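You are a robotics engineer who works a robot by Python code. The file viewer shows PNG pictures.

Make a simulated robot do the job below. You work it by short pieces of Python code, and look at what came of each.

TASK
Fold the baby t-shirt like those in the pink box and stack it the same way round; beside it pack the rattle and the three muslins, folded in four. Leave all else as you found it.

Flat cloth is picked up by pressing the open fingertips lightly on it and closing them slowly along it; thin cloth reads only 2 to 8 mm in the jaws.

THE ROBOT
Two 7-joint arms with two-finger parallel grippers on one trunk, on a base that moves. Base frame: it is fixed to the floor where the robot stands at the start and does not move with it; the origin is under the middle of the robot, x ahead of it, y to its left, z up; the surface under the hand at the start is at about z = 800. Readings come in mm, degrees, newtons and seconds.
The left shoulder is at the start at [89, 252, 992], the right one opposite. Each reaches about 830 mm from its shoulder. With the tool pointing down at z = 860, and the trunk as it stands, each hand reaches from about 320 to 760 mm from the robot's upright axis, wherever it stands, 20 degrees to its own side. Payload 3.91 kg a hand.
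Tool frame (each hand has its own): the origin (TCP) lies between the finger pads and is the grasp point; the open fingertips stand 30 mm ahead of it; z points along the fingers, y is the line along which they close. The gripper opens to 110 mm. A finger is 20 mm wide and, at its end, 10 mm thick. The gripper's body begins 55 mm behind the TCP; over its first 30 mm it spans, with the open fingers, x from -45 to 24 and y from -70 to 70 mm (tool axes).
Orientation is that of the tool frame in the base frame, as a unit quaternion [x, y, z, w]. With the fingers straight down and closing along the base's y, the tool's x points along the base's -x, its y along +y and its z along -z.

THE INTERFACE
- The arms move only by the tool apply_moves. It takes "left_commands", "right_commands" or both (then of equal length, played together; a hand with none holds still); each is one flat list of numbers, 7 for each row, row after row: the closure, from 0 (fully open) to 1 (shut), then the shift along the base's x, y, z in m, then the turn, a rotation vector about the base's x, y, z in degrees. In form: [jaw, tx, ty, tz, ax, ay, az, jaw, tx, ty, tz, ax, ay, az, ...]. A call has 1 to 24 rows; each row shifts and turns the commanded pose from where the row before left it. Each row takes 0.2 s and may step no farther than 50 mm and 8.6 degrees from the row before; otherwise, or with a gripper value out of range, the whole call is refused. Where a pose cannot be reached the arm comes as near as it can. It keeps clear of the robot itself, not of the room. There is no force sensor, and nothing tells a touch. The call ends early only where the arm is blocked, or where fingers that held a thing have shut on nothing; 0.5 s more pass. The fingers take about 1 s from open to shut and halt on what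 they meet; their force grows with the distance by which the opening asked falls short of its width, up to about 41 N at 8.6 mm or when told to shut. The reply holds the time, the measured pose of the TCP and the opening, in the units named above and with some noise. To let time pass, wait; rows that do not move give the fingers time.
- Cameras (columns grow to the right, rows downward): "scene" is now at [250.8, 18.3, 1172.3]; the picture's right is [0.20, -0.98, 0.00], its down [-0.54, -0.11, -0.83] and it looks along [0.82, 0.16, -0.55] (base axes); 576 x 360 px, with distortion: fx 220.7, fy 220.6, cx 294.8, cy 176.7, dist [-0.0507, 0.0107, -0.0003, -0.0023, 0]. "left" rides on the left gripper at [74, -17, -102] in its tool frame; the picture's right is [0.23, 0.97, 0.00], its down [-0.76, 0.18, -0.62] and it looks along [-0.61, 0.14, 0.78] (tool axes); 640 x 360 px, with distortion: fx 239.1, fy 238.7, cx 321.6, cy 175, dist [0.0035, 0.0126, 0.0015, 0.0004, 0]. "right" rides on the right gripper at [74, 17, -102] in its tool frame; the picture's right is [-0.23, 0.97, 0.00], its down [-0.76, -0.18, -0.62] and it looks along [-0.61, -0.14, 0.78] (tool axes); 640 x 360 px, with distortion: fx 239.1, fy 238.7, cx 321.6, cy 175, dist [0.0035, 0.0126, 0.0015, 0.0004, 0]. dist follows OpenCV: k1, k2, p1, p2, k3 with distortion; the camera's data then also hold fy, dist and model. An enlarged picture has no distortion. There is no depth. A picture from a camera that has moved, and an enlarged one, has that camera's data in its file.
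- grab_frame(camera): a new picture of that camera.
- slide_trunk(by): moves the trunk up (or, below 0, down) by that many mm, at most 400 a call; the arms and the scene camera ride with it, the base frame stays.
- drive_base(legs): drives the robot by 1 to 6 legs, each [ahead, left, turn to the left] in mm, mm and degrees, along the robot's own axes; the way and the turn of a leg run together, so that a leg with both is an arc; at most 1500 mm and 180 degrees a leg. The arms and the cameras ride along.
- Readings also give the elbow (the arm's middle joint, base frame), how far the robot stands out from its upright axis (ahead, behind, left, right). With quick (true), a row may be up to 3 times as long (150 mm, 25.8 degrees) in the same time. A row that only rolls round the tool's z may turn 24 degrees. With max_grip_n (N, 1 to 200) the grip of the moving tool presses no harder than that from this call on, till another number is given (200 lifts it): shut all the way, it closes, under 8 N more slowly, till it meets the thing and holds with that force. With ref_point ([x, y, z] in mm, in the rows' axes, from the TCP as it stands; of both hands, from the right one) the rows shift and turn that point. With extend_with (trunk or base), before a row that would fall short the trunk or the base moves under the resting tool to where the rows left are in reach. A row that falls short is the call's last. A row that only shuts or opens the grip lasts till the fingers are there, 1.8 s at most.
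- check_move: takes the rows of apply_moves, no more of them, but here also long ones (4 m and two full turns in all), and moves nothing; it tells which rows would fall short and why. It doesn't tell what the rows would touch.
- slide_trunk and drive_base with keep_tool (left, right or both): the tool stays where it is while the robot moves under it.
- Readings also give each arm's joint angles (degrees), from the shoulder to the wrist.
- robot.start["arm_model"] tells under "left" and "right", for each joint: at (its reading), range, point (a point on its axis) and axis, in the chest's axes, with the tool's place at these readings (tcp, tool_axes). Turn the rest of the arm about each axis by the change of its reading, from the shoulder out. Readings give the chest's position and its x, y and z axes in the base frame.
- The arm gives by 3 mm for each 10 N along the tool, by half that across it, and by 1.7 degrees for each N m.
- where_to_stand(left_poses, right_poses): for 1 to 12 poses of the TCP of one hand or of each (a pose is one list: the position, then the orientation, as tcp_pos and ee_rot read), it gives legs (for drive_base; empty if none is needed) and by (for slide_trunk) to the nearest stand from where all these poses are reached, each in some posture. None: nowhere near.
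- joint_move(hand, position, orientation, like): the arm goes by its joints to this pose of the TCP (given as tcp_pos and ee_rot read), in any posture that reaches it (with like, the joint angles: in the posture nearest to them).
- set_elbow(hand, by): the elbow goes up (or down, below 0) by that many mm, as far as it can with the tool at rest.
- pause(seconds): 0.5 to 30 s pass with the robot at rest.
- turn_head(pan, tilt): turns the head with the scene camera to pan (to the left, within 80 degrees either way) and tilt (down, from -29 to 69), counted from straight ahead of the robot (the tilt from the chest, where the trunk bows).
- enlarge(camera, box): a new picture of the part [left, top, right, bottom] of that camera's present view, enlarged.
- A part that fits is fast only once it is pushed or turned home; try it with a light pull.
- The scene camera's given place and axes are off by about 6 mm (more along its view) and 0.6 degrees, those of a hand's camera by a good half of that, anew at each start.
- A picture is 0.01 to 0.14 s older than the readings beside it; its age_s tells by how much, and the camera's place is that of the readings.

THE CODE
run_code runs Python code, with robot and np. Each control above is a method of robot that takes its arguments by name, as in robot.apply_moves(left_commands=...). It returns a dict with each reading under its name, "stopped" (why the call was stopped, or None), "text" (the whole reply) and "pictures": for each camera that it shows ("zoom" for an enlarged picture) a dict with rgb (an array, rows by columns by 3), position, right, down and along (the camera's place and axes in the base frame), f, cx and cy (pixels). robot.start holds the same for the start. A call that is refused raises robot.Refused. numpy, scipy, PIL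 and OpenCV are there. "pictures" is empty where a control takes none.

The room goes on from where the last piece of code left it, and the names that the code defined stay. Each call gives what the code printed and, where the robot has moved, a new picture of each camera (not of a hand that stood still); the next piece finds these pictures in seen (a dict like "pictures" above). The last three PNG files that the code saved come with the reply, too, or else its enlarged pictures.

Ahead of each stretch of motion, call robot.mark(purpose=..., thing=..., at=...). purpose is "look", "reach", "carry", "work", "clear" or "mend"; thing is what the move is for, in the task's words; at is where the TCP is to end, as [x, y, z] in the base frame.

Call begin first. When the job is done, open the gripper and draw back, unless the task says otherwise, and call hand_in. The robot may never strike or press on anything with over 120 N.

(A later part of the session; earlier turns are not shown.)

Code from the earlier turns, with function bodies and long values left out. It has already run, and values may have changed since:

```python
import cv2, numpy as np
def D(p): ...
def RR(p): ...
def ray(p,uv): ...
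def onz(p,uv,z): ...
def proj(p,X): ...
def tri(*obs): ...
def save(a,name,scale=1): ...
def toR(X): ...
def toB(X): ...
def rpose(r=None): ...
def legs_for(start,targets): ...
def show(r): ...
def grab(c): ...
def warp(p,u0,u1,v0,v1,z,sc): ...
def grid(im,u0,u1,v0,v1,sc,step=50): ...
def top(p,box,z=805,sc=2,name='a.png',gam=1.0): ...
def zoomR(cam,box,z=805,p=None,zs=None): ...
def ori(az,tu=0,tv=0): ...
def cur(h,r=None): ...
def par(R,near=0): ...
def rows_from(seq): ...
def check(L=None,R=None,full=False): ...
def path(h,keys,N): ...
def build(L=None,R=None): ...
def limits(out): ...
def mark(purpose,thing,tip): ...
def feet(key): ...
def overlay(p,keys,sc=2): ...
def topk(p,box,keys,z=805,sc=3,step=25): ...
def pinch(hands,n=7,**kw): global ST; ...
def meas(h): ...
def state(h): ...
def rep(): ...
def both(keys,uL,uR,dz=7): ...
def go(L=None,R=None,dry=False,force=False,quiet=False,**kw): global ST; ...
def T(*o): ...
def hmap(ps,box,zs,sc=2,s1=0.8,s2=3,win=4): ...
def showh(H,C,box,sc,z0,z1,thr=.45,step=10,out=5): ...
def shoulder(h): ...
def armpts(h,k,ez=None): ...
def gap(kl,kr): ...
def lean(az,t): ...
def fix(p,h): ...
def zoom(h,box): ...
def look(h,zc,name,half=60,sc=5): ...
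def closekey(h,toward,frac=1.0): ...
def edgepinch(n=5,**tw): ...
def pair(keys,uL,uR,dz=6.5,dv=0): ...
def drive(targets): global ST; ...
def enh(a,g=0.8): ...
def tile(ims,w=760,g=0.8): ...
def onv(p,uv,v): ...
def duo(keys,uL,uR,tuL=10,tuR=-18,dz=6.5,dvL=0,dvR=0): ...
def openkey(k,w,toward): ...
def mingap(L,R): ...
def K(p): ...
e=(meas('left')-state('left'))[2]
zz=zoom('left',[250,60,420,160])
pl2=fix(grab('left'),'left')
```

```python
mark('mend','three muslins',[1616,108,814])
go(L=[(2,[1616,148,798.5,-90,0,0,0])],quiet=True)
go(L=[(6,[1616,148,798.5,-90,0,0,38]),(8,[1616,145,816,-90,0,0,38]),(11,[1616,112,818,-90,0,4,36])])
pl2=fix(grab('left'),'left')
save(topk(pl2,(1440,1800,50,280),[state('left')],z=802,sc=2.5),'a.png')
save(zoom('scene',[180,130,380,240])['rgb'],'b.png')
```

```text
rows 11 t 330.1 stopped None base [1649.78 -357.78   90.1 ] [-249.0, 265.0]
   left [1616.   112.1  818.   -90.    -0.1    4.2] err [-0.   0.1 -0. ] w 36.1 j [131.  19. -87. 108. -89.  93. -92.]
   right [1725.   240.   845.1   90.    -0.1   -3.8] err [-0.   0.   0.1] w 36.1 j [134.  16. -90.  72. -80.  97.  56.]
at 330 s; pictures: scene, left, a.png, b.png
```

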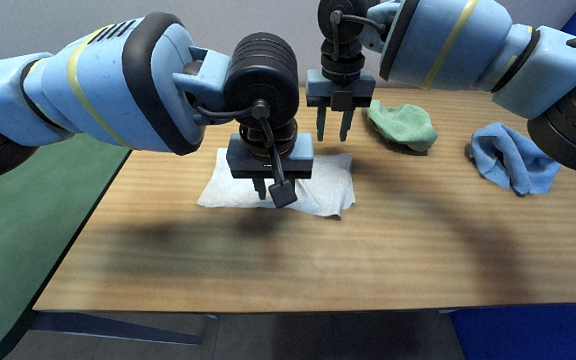

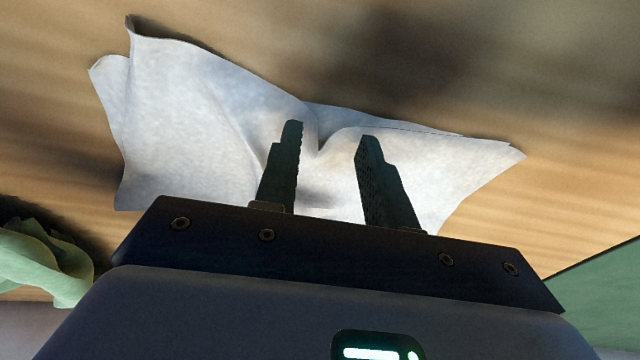

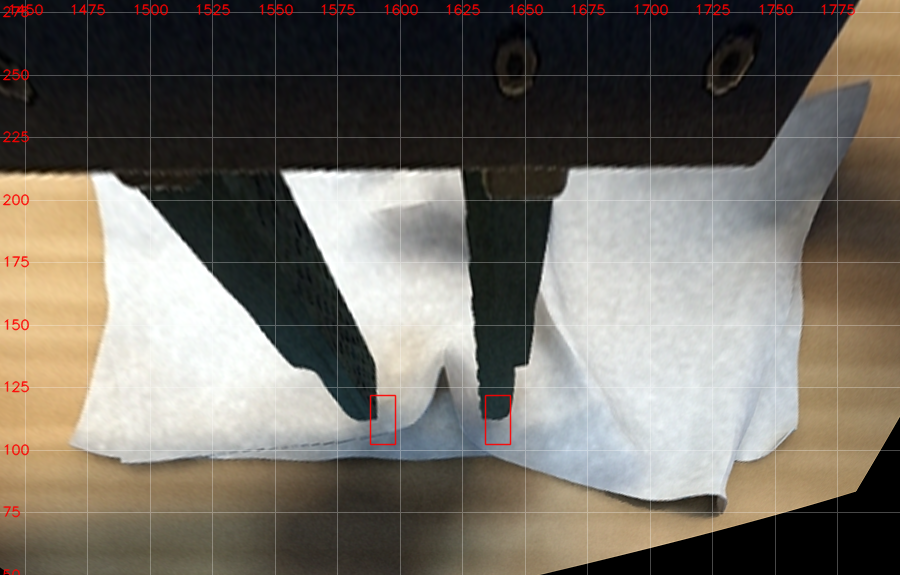

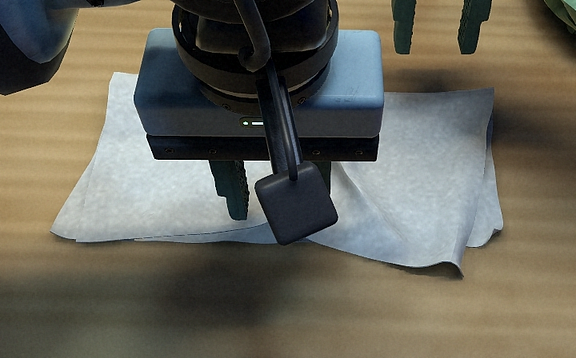

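```python
mark('reach','three muslins',[1613,105,797])
go(L=[(3,[1613,105,797.5,-90,0,4,32])])
pinch(['left'],8)
save(enh(zoom('left',[250,60,420,160])['rgb']),'a.png')
```

```text
rows 3 t 331.0 stopped None base [1649.78 -357.78   90.1 ] [-249.0, 265.0]
   left [1613.9  105.6  800.6  -90.     0.2    4.4] err [0.9 0.6 3.1] w 30.4 j [129.  20. -88. 110. -91.  91. -90.]
   right [1725.1  239.7  845.5   90.    -0.1   -3.7] err [ 0.1 -0.3  0.5] w 36.1 j [134.  16. -90.  72. -80.  97.  56.]
t 334.4 stopped None base [1649.78 -357.78   90.1 ] [-249.0, 265.0]
   left [1613.3  105.3  800.5  -89.8    0.3    4.2] err [0.3 0.3 3. ] w 1.8 j [129.  20. -88. 110. -91.  92. -90.]
   right [1724.8  239.7  845.4   90.    -0.1   -3.8] err [-0.2 -0.3  0.4] w 36.1 j [134.  16. -90.  72. -80.  97.  56.]
at 334 s; pictures: scene, left, a.png
```

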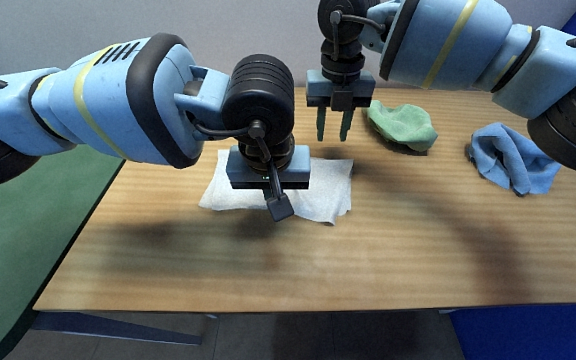

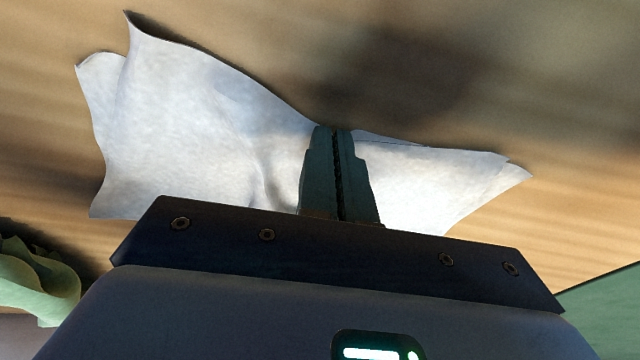

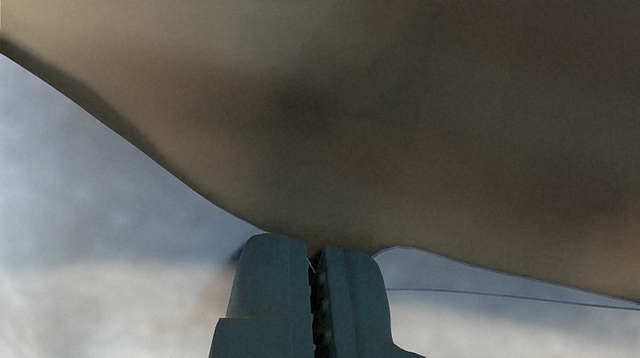

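```python
pl3=fix(seen['left'],'left')
save(np.vstack([topk(pl2,(1440,1800,50,200),[state('left')],z=802,sc=2.5),topk(pl3,(1440,1800,50,200),[state('left')],z=802,sc=2.5)]),'a.png')
save(zoom('scene',[180,130,380,240])['rgb'],'b.png')
save(enh(zoom('left',[300,105,370,145])['rgb']),'c.png')
```

```text
at 334 s; pictures: a.png, b.png, c.png
```

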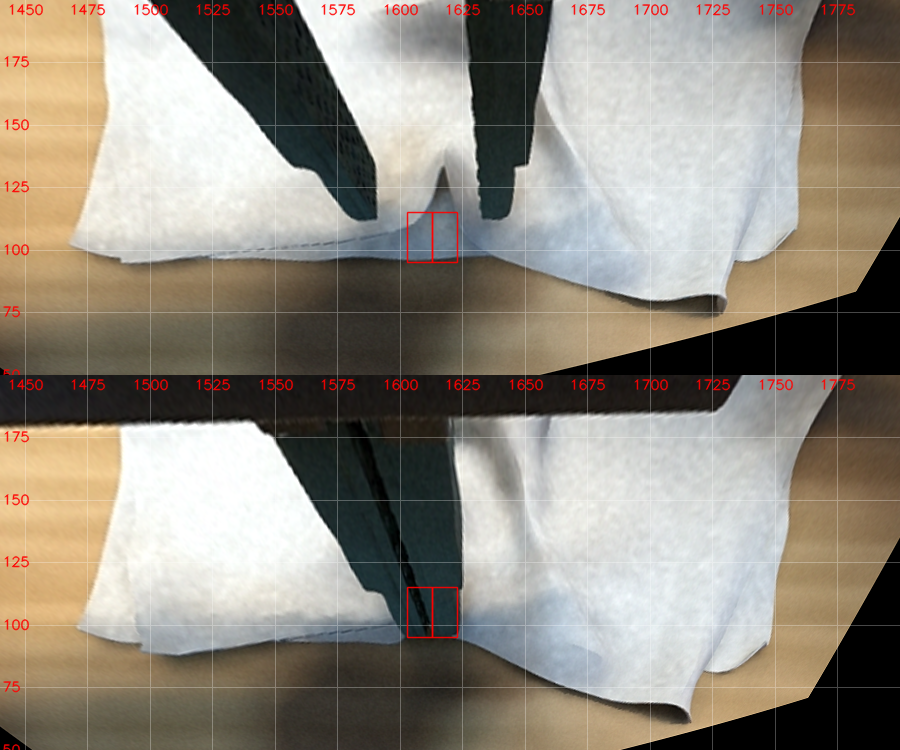

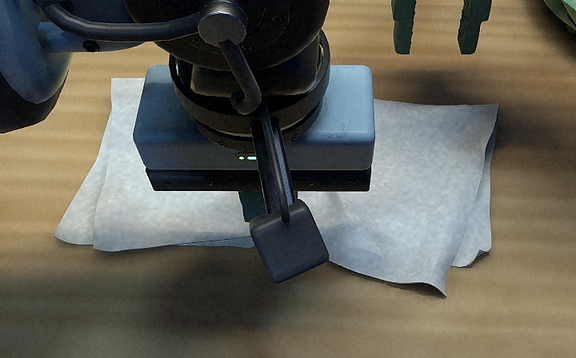

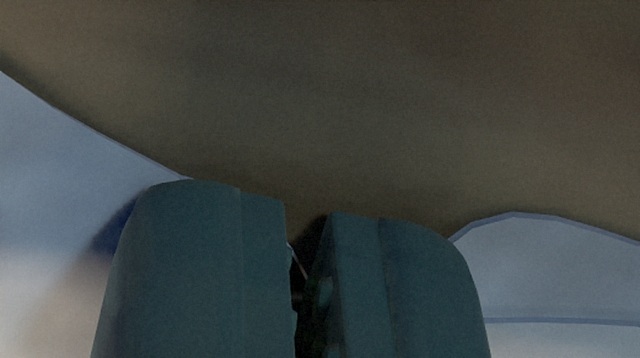

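```python
L=[(4,[1614,103,818,-90,0,20,0]),(8,[1614,103,820,-90,0,24,0])]
R=[(3,[1705,238,848,90,0,-3,36]),(8,[1616,216,840,90,0,0,36])]
g=mingap(L,R);print(g)
if g[0]>20:
    mark('reach','three muslins',[1616,216,840]); go(L=L,R=R)
    pr2=fix(grab('right'),'right')
    save(topk(pr2,(1440,1800,50,280),[state('right')],z=810,sc=2.5),'a.png')
    save(enh(zoom('left',[200,30,470,190])['rgb']),'b.png')
```

```text
(59, 'body', 'body', 8)
rows 8 t 336.6 stopped None base [1649.88 -357.76   90.1 ] [-249.0, 265.0]
   left [1613.9  102.5  820.   -89.8    0.    23.9] err [-0.1 -0.5 -0. ] w 1.8 j [ 134.   20.  -91.  123. -106.   93.  -77.]
   right [1616.1  215.4  839.9   90.     0.3   -0.2] err [ 0.1 -0.6 -0.1] w 36.1 j [134.   3. -90.  69. -82.  94.  66.]
at 337 s; pictures: scene, right, left, a.png, b.png
```

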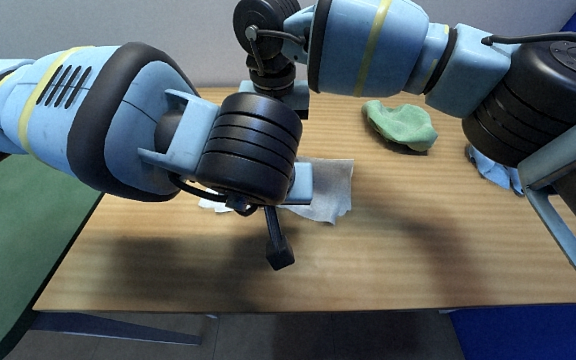

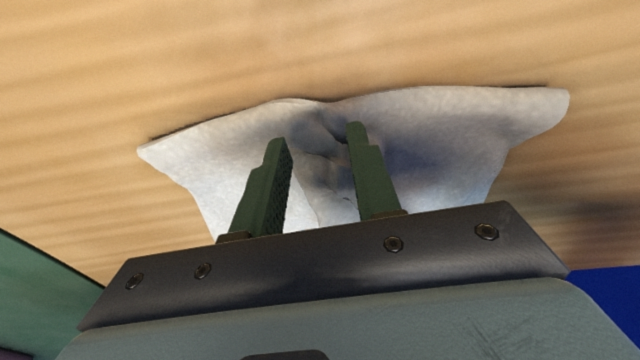

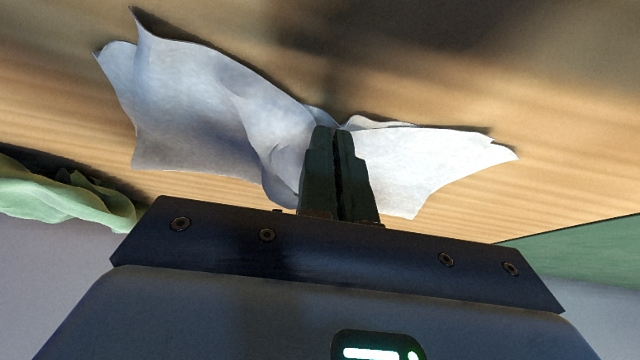

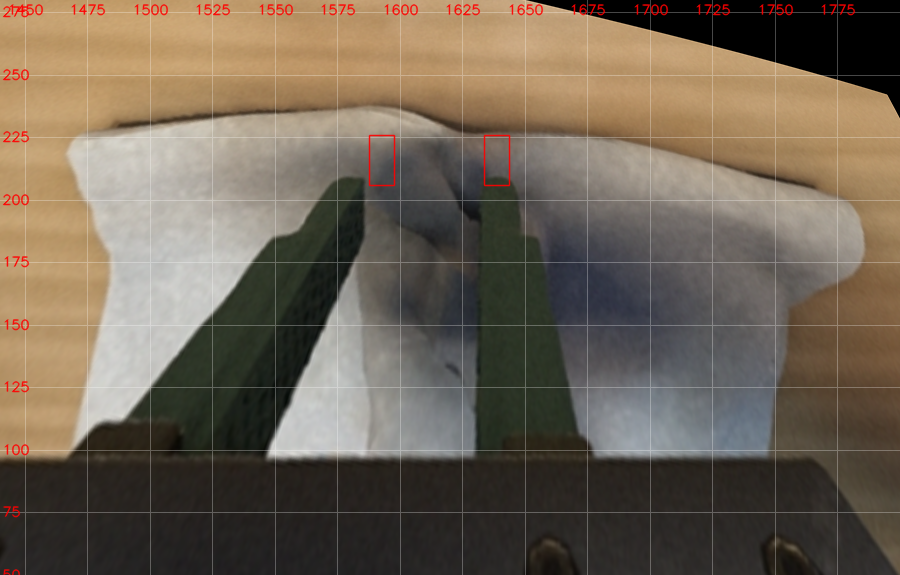

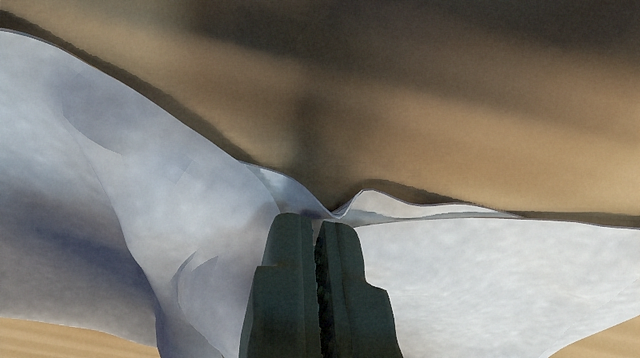

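```python
L=[(2,[1614,104,808,-90,0,22,0]),(4,[1612,103,812,-90,0,20,22]),(7,[1585,100,850,-78,2,12,28]),(13,[1515,108,850,-25,6,3,28]),(17,[1505,108,838,0,8,0,28])]
R=[(4,[1680,200,858,108,-2,0,32]),(10,[1735,130,858,140,-6,0,28]),(17,[1712,82,844,165,-8,0,28])]
g=mingap(L,R);print(g); go(L=L,R=R,dry=True)
if g[0]>15:
    mark('mend','three muslins',[1505,108,838]); go(L=L,R=R)
    zl=look('left',803,'a.png'); zr=look('right',809,'b.png')
    save(zoom('scene',[180,130,380,240])['rgb'],'c.png')
```

```text
(6, 'body', 'body', 6)
NOT MOVED 21 {'left': (16.8, 8.4), 'right': (16.4, 4.7)} every row is in reach
at 337 s; pictures: scene
```

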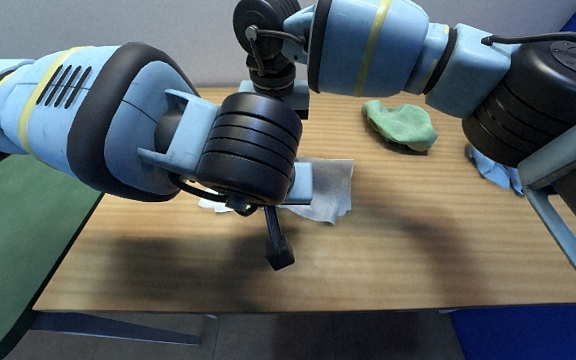

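```python
R=[(4,[1700,215,858,104,-2,0,32]),(10,[1755,145,858,136,-6,0,28]),(17,[1712,82,844,165,-8,0,28])]
g=mingap(L,R);print(g)
if g[0]>15:
    mark('mend','three muslins',[1505,108,838]); go(L=L,R=R)
    zl=look('left',803,'a.png'); zr=look('right',809,'b.png')
    save(zoom('scene',[180,130,380,240])['rgb'],'c.png')
```

```text
(35, 'body', 'body', 6)
rows 21 t 341.2 stopped None base [1649.78 -357.78   90.1 ] [-249.0, 265.0]
   left [1505.4  108.2  838.3   -0.     7.9    0.1] err [0.4 0.2 0.3] w 26.4 j [130.  42. -83. 117. -81.  90. -15.]
   right [1711.5   81.8  843.4  164.8   -8.     0.2] err [-0.5 -0.2 -0.6] w 27.1 j [131.  31. -82. 117. -82.  89.  12.]
at 341 s; pictures: scene, right, left, a.png, b.png, c.png
```

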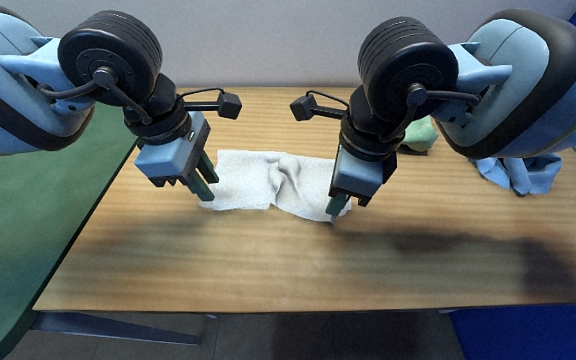

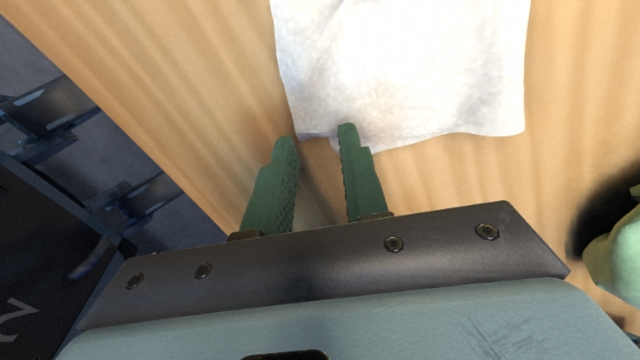

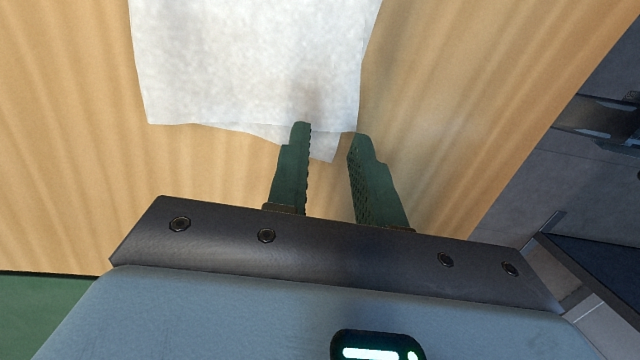

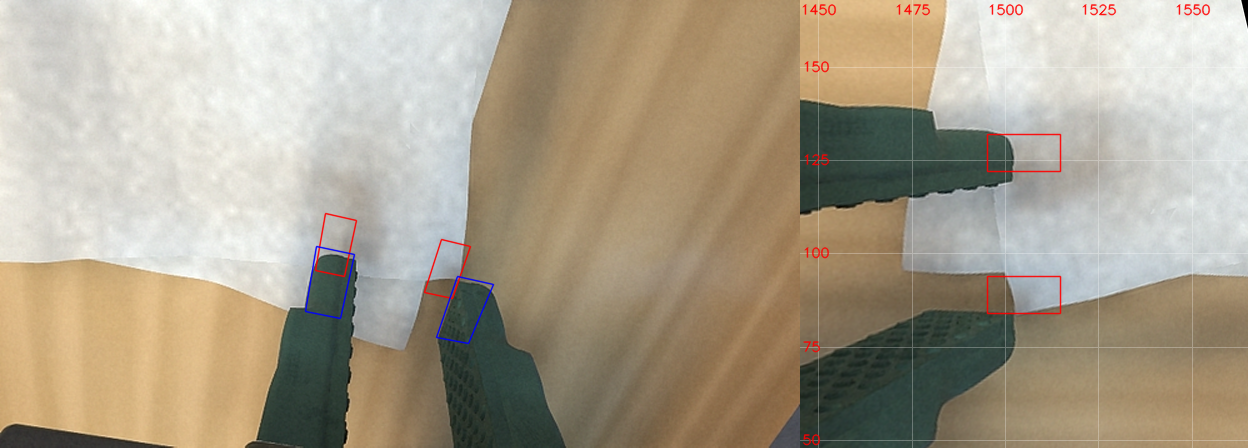

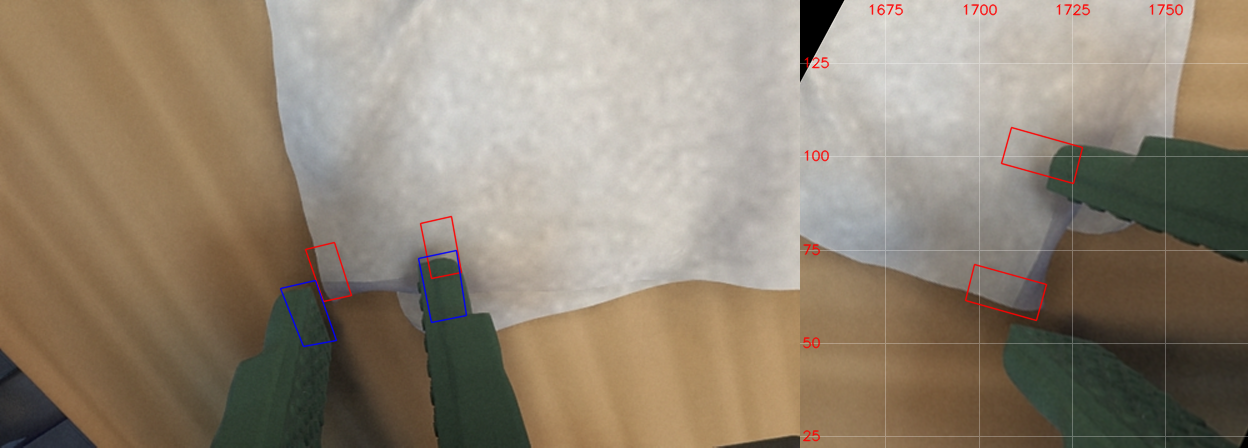

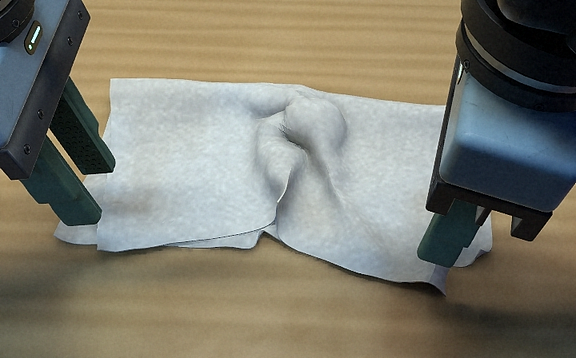

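```python
kl=[1513,97,799.5,8,7,0,30];kr=[1705,74,805.5,167,-7,0,30]
print(gap(kl,kr))
mark('reach','three muslins',kl)
go(L=[(4,kl)],R=[(4,kr)])
```

```text
(18, 'cam', 'cam')
rows 4 t 342.4 stopped None base [1649.78 -357.78   90.1 ] [-249.0, 265.0]
   left [1512.8   97.7  801.1    8.     6.8    0.1] err [-0.2  0.7  1.6] w 29.7 j [127.  42. -86. 119. -86.  87.  -4.]
   right [1705.1   73.8  805.9  166.8   -6.9    0.1] err [ 0.1 -0.2  0.4] w 30.1 j [128.  30. -86. 118. -86.  87.  12.]
at 342 s; pictures: scene, right, left
```

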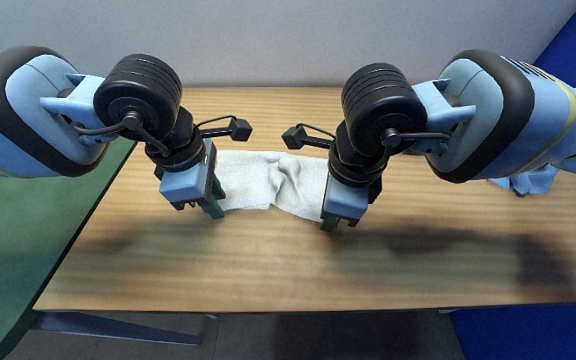

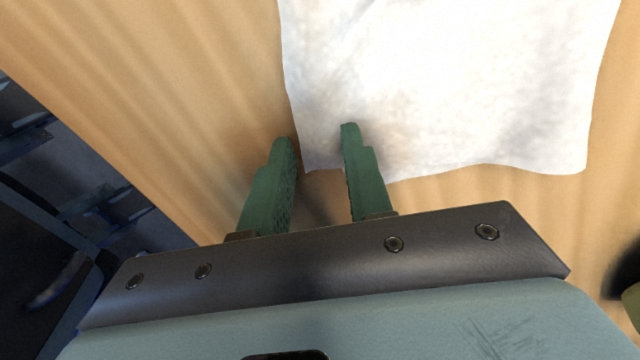

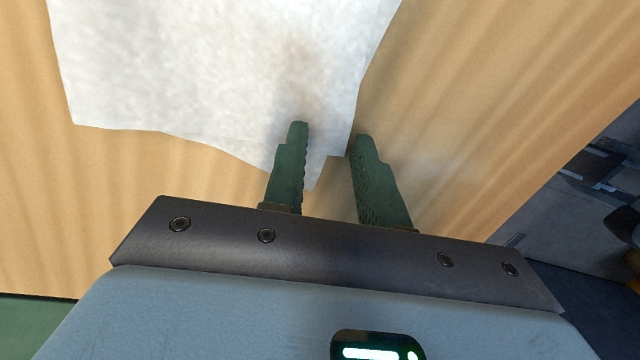

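```python
kr[2]=803
go(R=[(1,kr)],quiet=True)
go(L=[(6,closekey('left',(0,-1),0.5)),(8,closekey('left',(0,-1),0.5))],R=[(6,closekey('right',(0,-1),0.5)),(8,closekey('right',(0,-1),0.5))])
save(np.vstack([enh(zoom('left',[240,80,420,200])['rgb']),enh(zoom('right',[230,80,410,200])['rgb'])]),'a.png')
```

```text
rows 8 t 344.9 stopped None base [1649.78 -357.78   90.1 ] [-249.0, 265.0]
   left [1514.    91.1  801.4    8.1    6.7   -0. ] err [0.  1.  1.8] w 0.9 j [128.  42. -87. 120. -85.  87.  -3.]
   right [1703.2   67.3  804.9  167.3   -6.8    0.4] err [-0.2  0.1  1.7] w 0.0 j [128.  30. -86. 120. -86.  87.  13.]
at 345 s; pictures: scene, right, left, a.png
```

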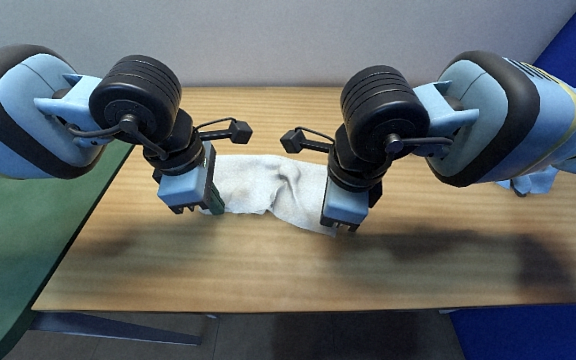

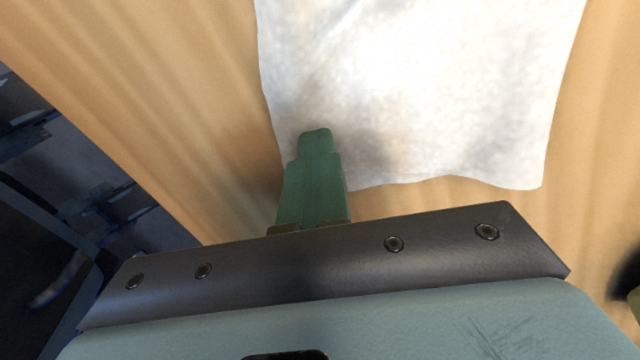

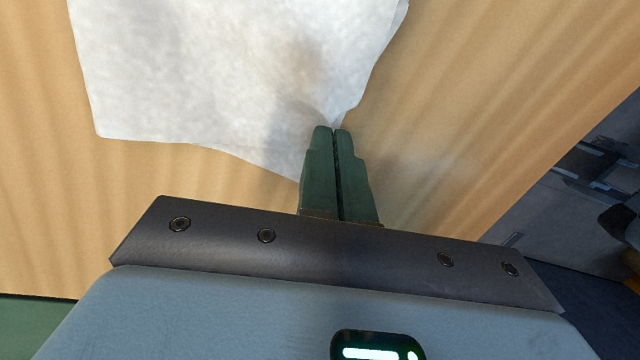

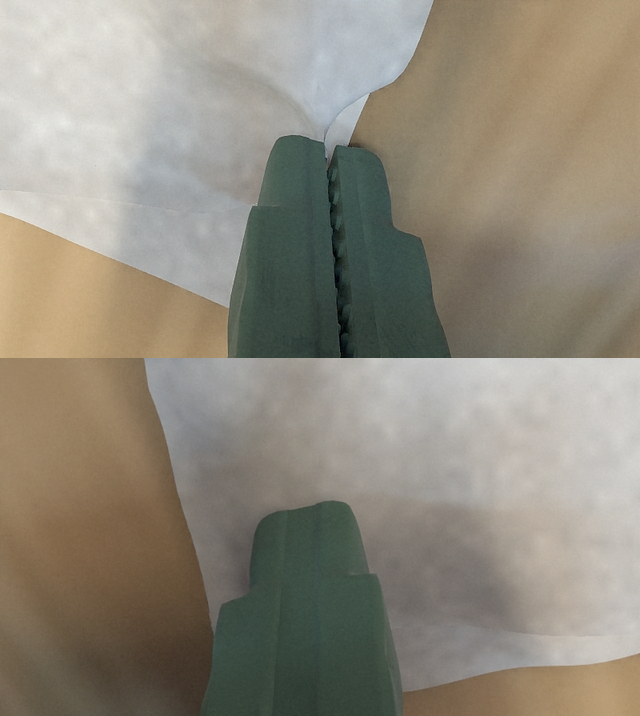

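```python
mark('mend','three muslins',[1703,64,822])
go(R=[(2,[1703,66,818,167,-5,0,0]),(4,[1703,64,824,167,-3,0,28])])
zr=look('right',806,'b.png')
```

```text
rows 4 t 346.0 stopped None base [1649.78 -357.78   90.1 ] [-249.0, 265.0]
   left [1514.    91.1  801.4    8.1    6.7   -0. ] err [0.  1.  1.8] w 0.9 j [128.  42. -87. 120. -85.  87.  -3.]
   right [1702.3   63.2  823.8  166.9   -3.     0.2] err [-0.7 -0.8 -0.2] w 27.9 j [131.  27. -85. 118. -83.  91.  15.]
at 346 s; pictures: scene, right, b.png
```

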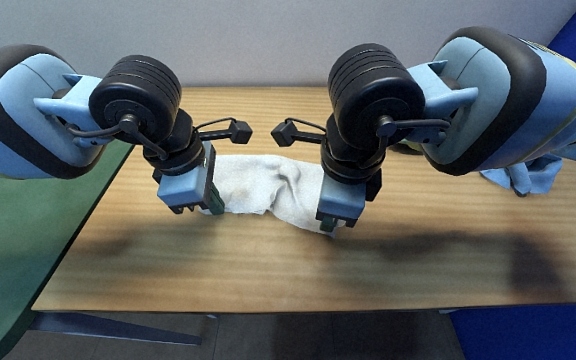

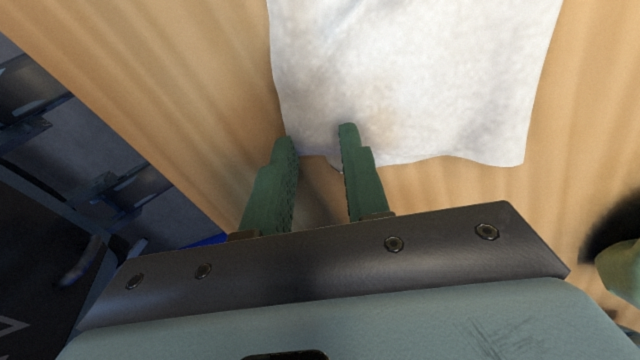

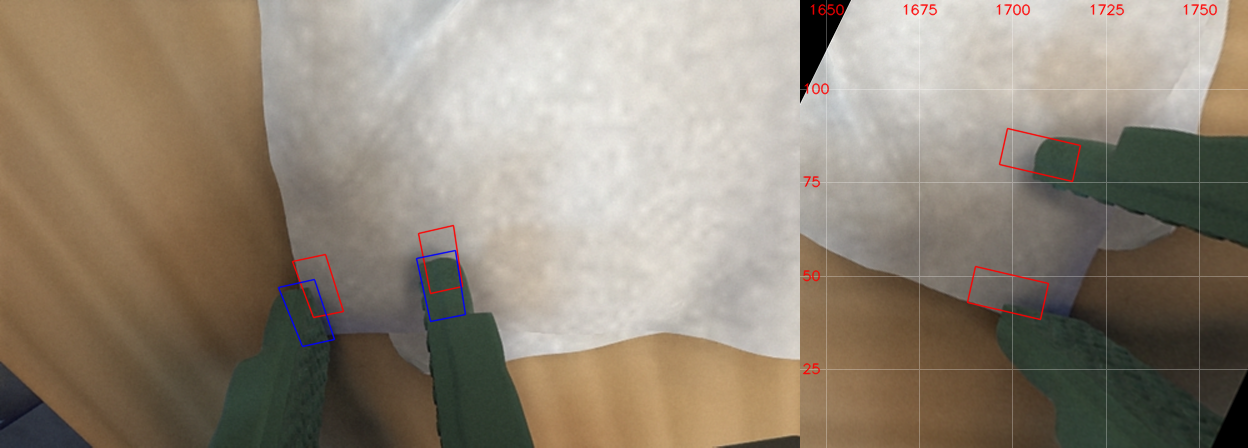

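```python
kr=[1705,58,802,165,-2,0,26]
print(gap(state('left'),kr))
mark('reach','three muslins',kr)
go(R=[(3,kr)])
ck=closekey('right',(0,1),0.7)
go(R=[(6,ck),(8,ck)])
save(enh(zoom('right',[230,80,410,200])['rgb']),'a.png')
```

```text
(8, 'cam', 'cam')
rows 3 t 347.1 stopped None base [1649.78 -357.78   90.1 ] [-249.0, 265.0]
   left [1514.1   91.   801.4    8.1    6.7   -0. ] err [0.1 0.9 1.8] w 0.9 j [128.  42. -87. 120. -85.  86.  -3.]
   right [1704.6   58.2  804.2  165.1   -1.8    0.5] err [-0.4  0.2  2.2] w 25.1 j [130.  27. -87. 120. -86.  91.  18.]
rows 8 t 348.9 stopped None base [1649.78 -357.78   90.1 ] [-249.0, 265.0]
   left [1514.1   90.7  801.4    8.1    6.7   -0. ] err [0.1 0.6 1.8] w 0.9 j [128.  42. -87. 120. -85.  86.  -3.]
   right [1706.2   65.   804.1  164.9   -2.2    0.2] err [-1.  -1.2  2.2] w 0.0 j [129.  27. -88. 119. -86.  90.  16.]
at 349 s; pictures: scene, right, a.png
```

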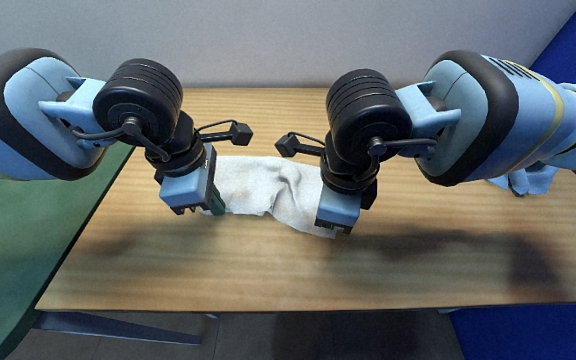

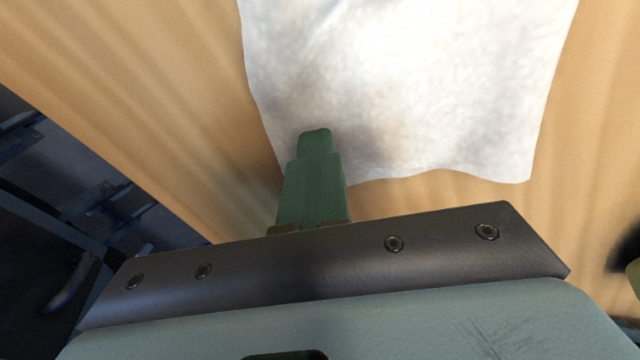

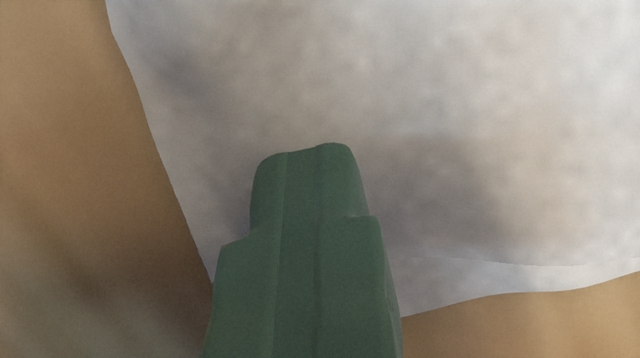

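```python
kr=[1704,55,801,165,-3,2.2,28]
mark('mend','three muslins',kr)
go(R=[(1,[1706,64,812,165,-3,1,0]),(3,[1704,55,813,165,-3,2.2,28]),(5,kr)])
zr=look('right',805,'b.png')
```

```text
rows 5 t 350.3 stopped None base [1649.78 -357.78   90.1 ] [-249.0, 265.0]
   left [1514.1   90.8  801.4    8.1    6.7   -0. ] err [0.1 0.7 1.8] w 0.9 j [128.  42. -87. 120. -85.  86.  -3.]
   right [1703.8   55.   803.9  165.    -2.9    2.3] err [-0.2 -0.   2.9] w 27.5 j [129.  27. -88. 122. -88.  89.  20.]
at 350 s; pictures: scene, right, b.png
```

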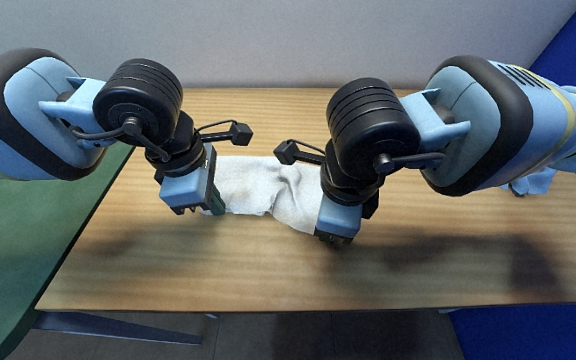

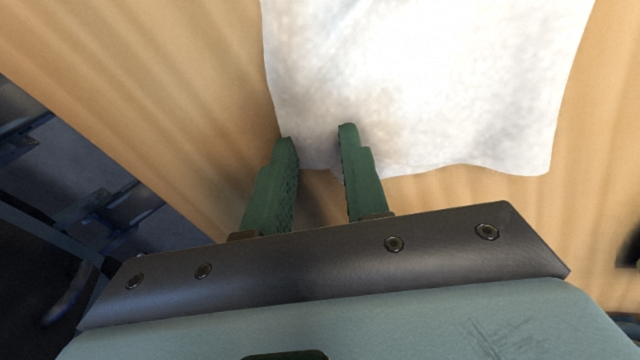

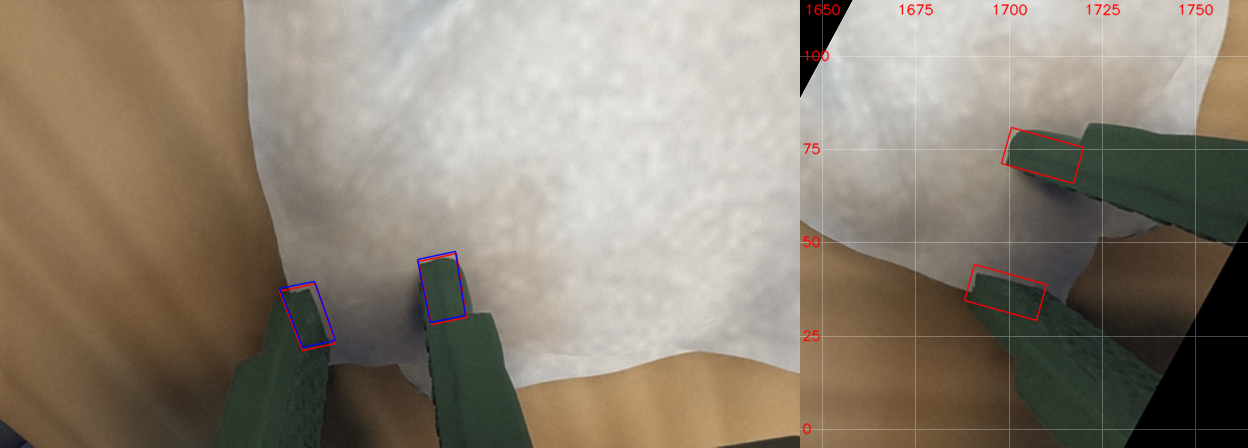

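```python
ck=closekey('right',(0,1),0.3); ck[5]=3.5
go(R=[(7,ck),(9,ck)])
save(enh(zoom('right',[230,80,410,200])['rgb']),'a.png')
```

```text
rows 9 t 352.3 stopped None base [1649.78 -357.78   90.1 ] [-249.0, 265.0]
   left [1514.    90.6  801.4    8.1    6.7   -0. ] err [0.  0.5 1.8] w 0.9 j [128.  42. -87. 120. -85.  86.  -3.]
   right [1704.2   56.9  804.4  164.8   -3.     3.5] err [-0.8 -1.8  3.3] w 0.0 j [129.  28. -88. 123. -89.  89.  20.]
at 352 s; pictures: scene, right, a.png
```

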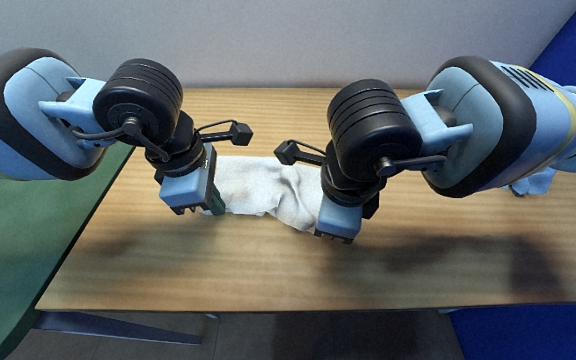

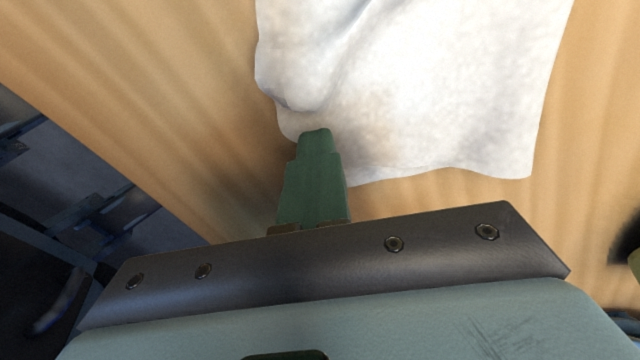

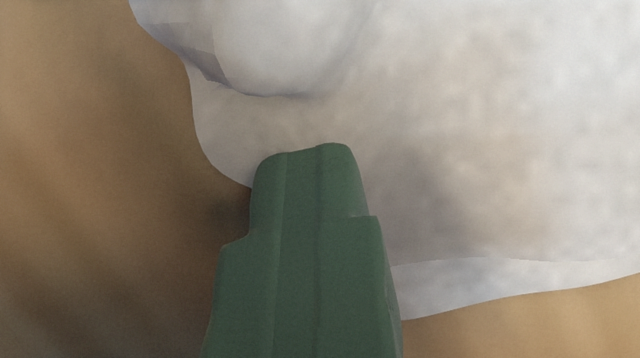

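```python
kr=[1728,140,826,180,0,0,70]
R=[(2,[1707,62,822,167,-4,2,5]),(7,kr)]
print(min(gap(state('left'),k) for k in path('right',R,7)))
mark('mend','three muslins',kr)
go(R=R)
pr2=fix(grab('right'),'right')
save(topk(pr2,(1600,1800,20,260),[state('right')],z=804,sc=3),'a.png')
save(zoom('scene',[180,130,380,250])['rgb'],'c.png')
```

```text
(13, 'cam', 'cam')
rows 7 t 354.2 stopped None base [1649.78 -357.78   90.1 ] [-249.0, 265.0]
   left [1514.2   90.6  801.4    8.1    6.8   -0.1] err [0.2 0.6 1.8] w 0.9 j [128.  42. -87. 120. -85.  86.  -3.]
   right [1728.4  139.   825.8  180.1   -0.1   -0.1] err [ 0.4 -1.  -0.2] w 70.2 j [130.  27. -86. 104. -85.  95. -13.]
at 354 s; pictures: scene, right, a.png, c.png
```

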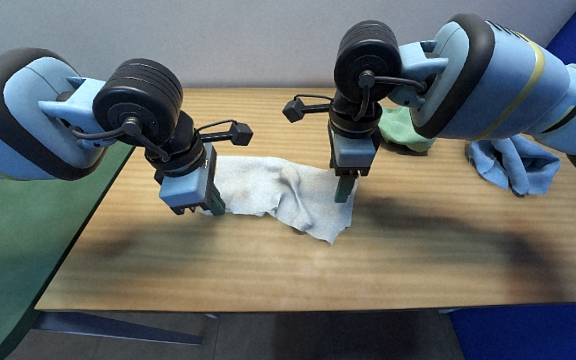

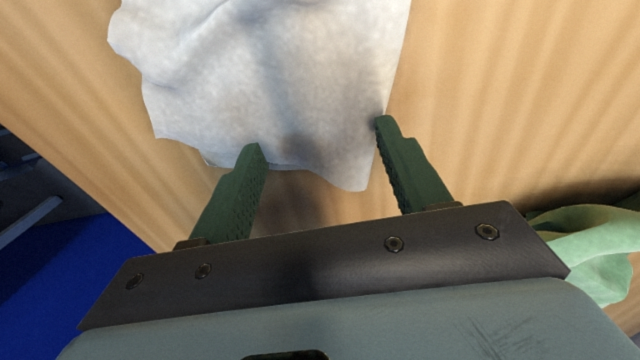

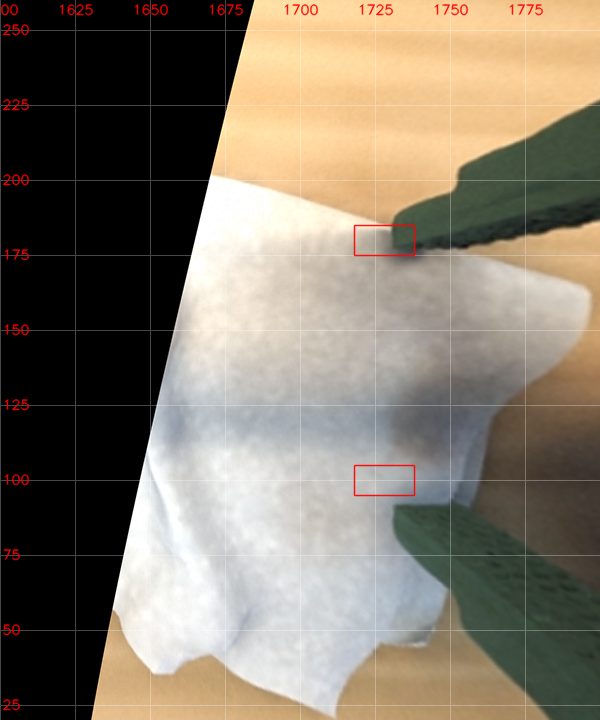

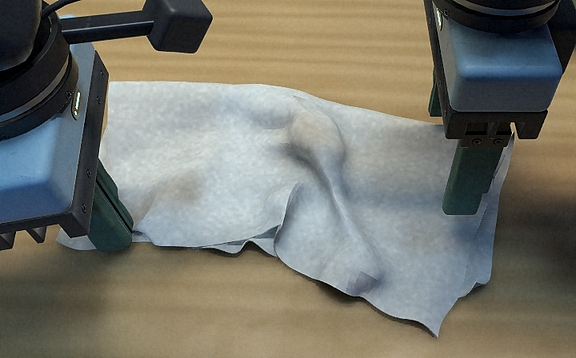

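```python
kr=[1722,104,798,168,0,0,70]
print(gap(state('left'),kr))
mark('reach','three muslins',kr)
go(R=[(3,[1722,104,812,168,0,0,70]),(5,kr)])
pinch(['right'],10)
save(enh(zoom('right',[170,20,470,200])['rgb']),'a.png')
save(zoom('scene',[260,140,400,250])['rgb'],'c.png')
```

```text
(17, 'cam', 'cam')
rows 5 t 355.5 stopped None base [1649.88 -357.76   90.1 ] [-249.0, 265.0]
   left [1514.1   90.6  801.4    8.1    6.7   -0. ] err [0.1 0.5 1.8] w 0.9 j [128.  42. -87. 120. -85.  86.  -3.]
   right [1721.3  103.3  804.2  168.2   -0.2    0. ] err [-0.7 -0.7  6.2] w 70.0 j [130.  28. -88. 112. -86.  92.   6.]
t 364.3 stopped None base [1649.78 -357.78   90.1 ] [-249.0, 265.0]
   left [1514.1   90.1  801.2    8.1    6.7   -0. ] err [0.1 0.  1.6] w 0.9 j [128.  42. -87. 120. -85.  86.  -3.]
   right [1721.1  102.8  804.3  167.9   -0.    -0.1] err [-0.9 -1.2  6.3] w 8.8 j [130.  28. -88. 111. -86.  92.   6.]
at 364 s; pictures: scene, right, a.png, c.png
```

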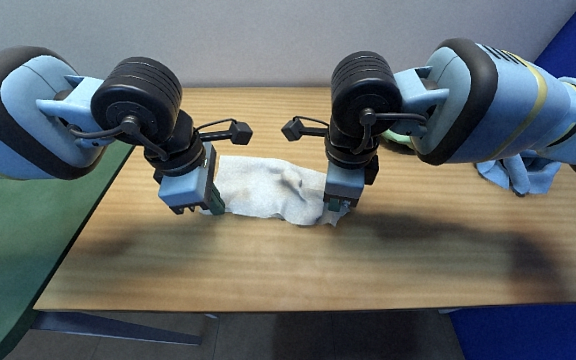

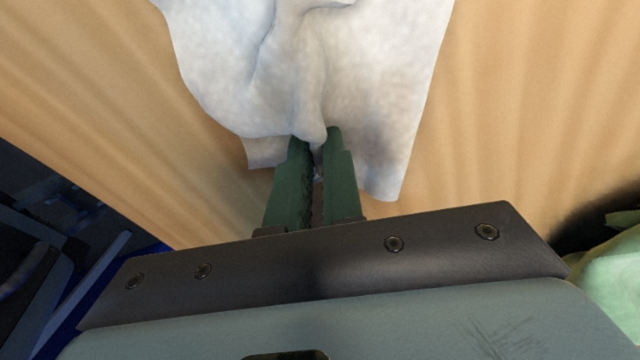

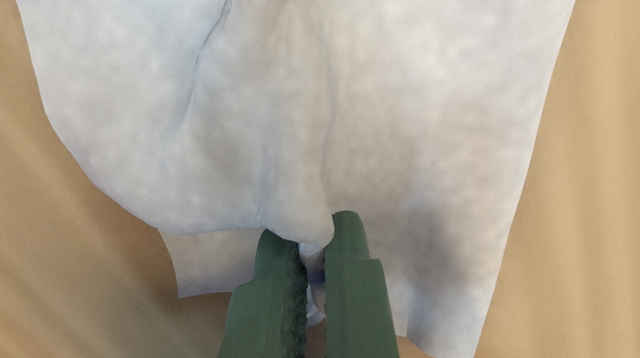

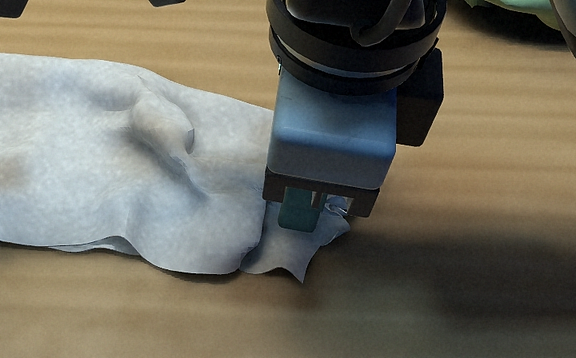

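```python
save(enh(zoom('scene',[315,185,365,225])['rgb']),'c.png')
save(enh(zoom('right',[260,120,370,200])['rgb']),'a.png')
pr2=fix(seen['right'],'right')
save(topk(pr2,(1600,1800,20,260),[state('right')],z=804,sc=3),'b.png')
```

```text
at 364 s; pictures: c.png, a.png, b.png
```

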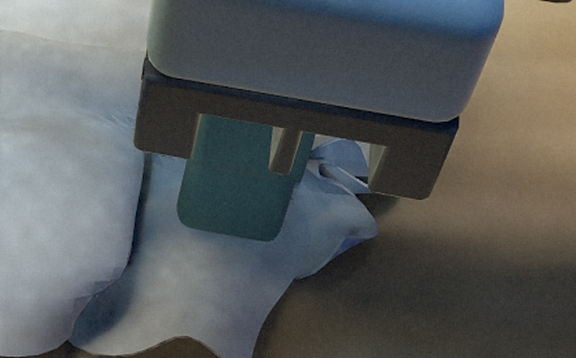

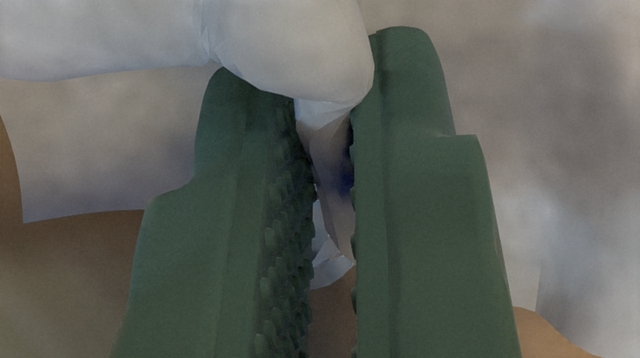

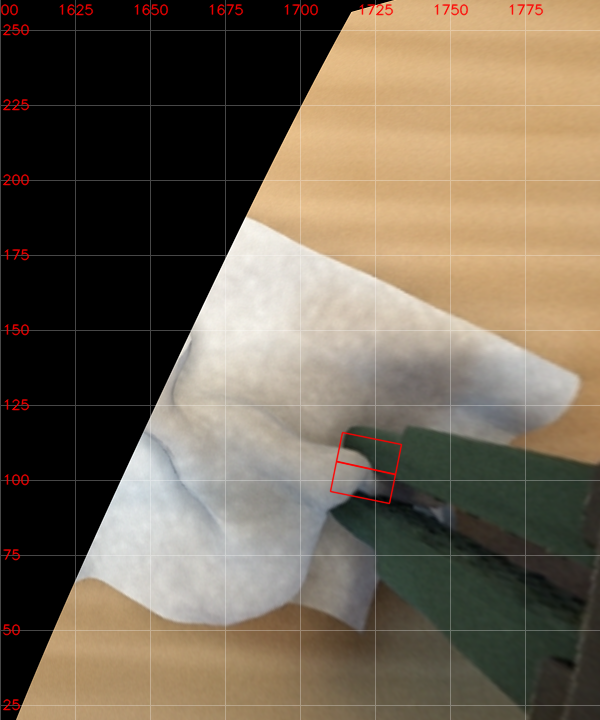

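```python
L=[(3,[1514,90,803,8,7,0,0]),(8,[1530,105,890,6,16,3,0]),(14,[1600,180,1090,2,38,10,0]),(19,[1650,220,1236,0,55,15,0])]
R=[(3,[1722,104,808,168,0,0,26]),(7,[1760,120,870,172,-18,3,36]),(13,[1815,170,950,178,-52,10,50]),(19,[1810,190,975,180,-80,15,50])]
g=mingap(L,R);print(g); go(L=L,R=R,dry=True)
```

```text
(17, 'cam', 'cam', 0)
NOT MOVED 19 {'left': (40.5, 4.4), 'right': (24.4, 6.2)} every row is in reach
at 364 s; pictures: scene
```

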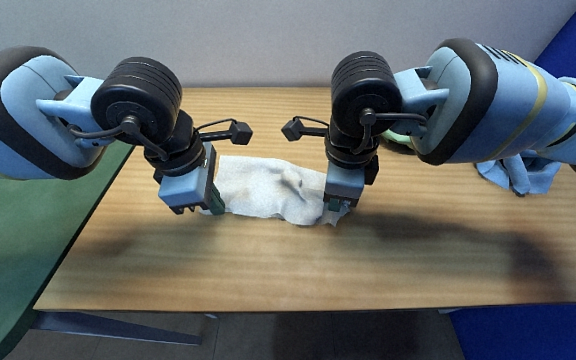

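```python
mark('mend','three muslins',[1650,220,1236]); go(L=L,R=R)
ST=robot.turn_head(pan=0,tilt=32)
ps=grab('scene'); pr=fix(grab('right'),'right')
zs=zoom('scene',[170,20,430,300]); save(zs['rgb'],'a.png'); print(zs['rgb'].shape)
```

```text
rows 19 t 368.7 stopped None base [1649.78 -357.78   90.1 ] [-249.0, 265.0]
   left [1650.3  219.6 1235.5    0.    54.7   15. ] err [ 0.3 -0.4 -0.5] w 0.9 j [150.  18. -57.  64. -67.  80. -29.]
   right [1809.9  189.4  974.5  180.1  -80.    14.9] err [-0.1 -0.6 -0.5] w 50.4 j [ 97.  62. -49. 106. -38.  49. -69.]
(358, 576, 3)
at 372 s; pictures: scene, right, left, a.png
```

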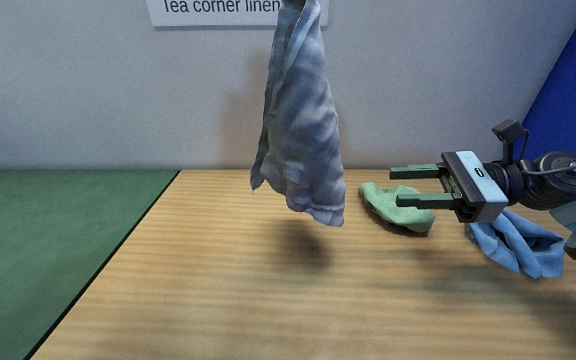

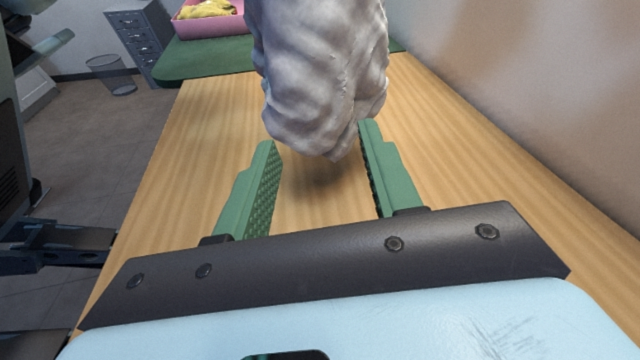

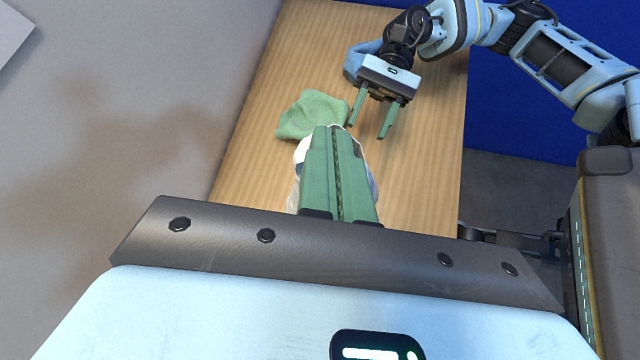

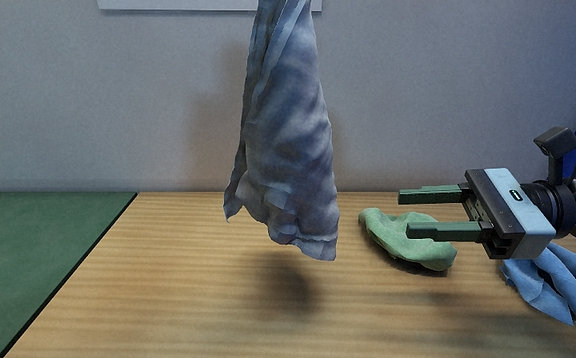

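```python
zs=zoom('scene',[210,100,390,240]); save(enh(zs['rgb']),'a.png')
zs2=zoom('scene',[210,0,390,120]); save(enh(zs2['rgb']),'b.png')
zr=zoom('right',[200,0,460,180]); save(enh(zr['rgb']),'c.png')
print(zs['rgb'].shape, zr['rgb'].shape)
```

```text
(358, 576, 3) (358, 640, 3)
at 373 s; pictures: a.png, b.png, c.png
```

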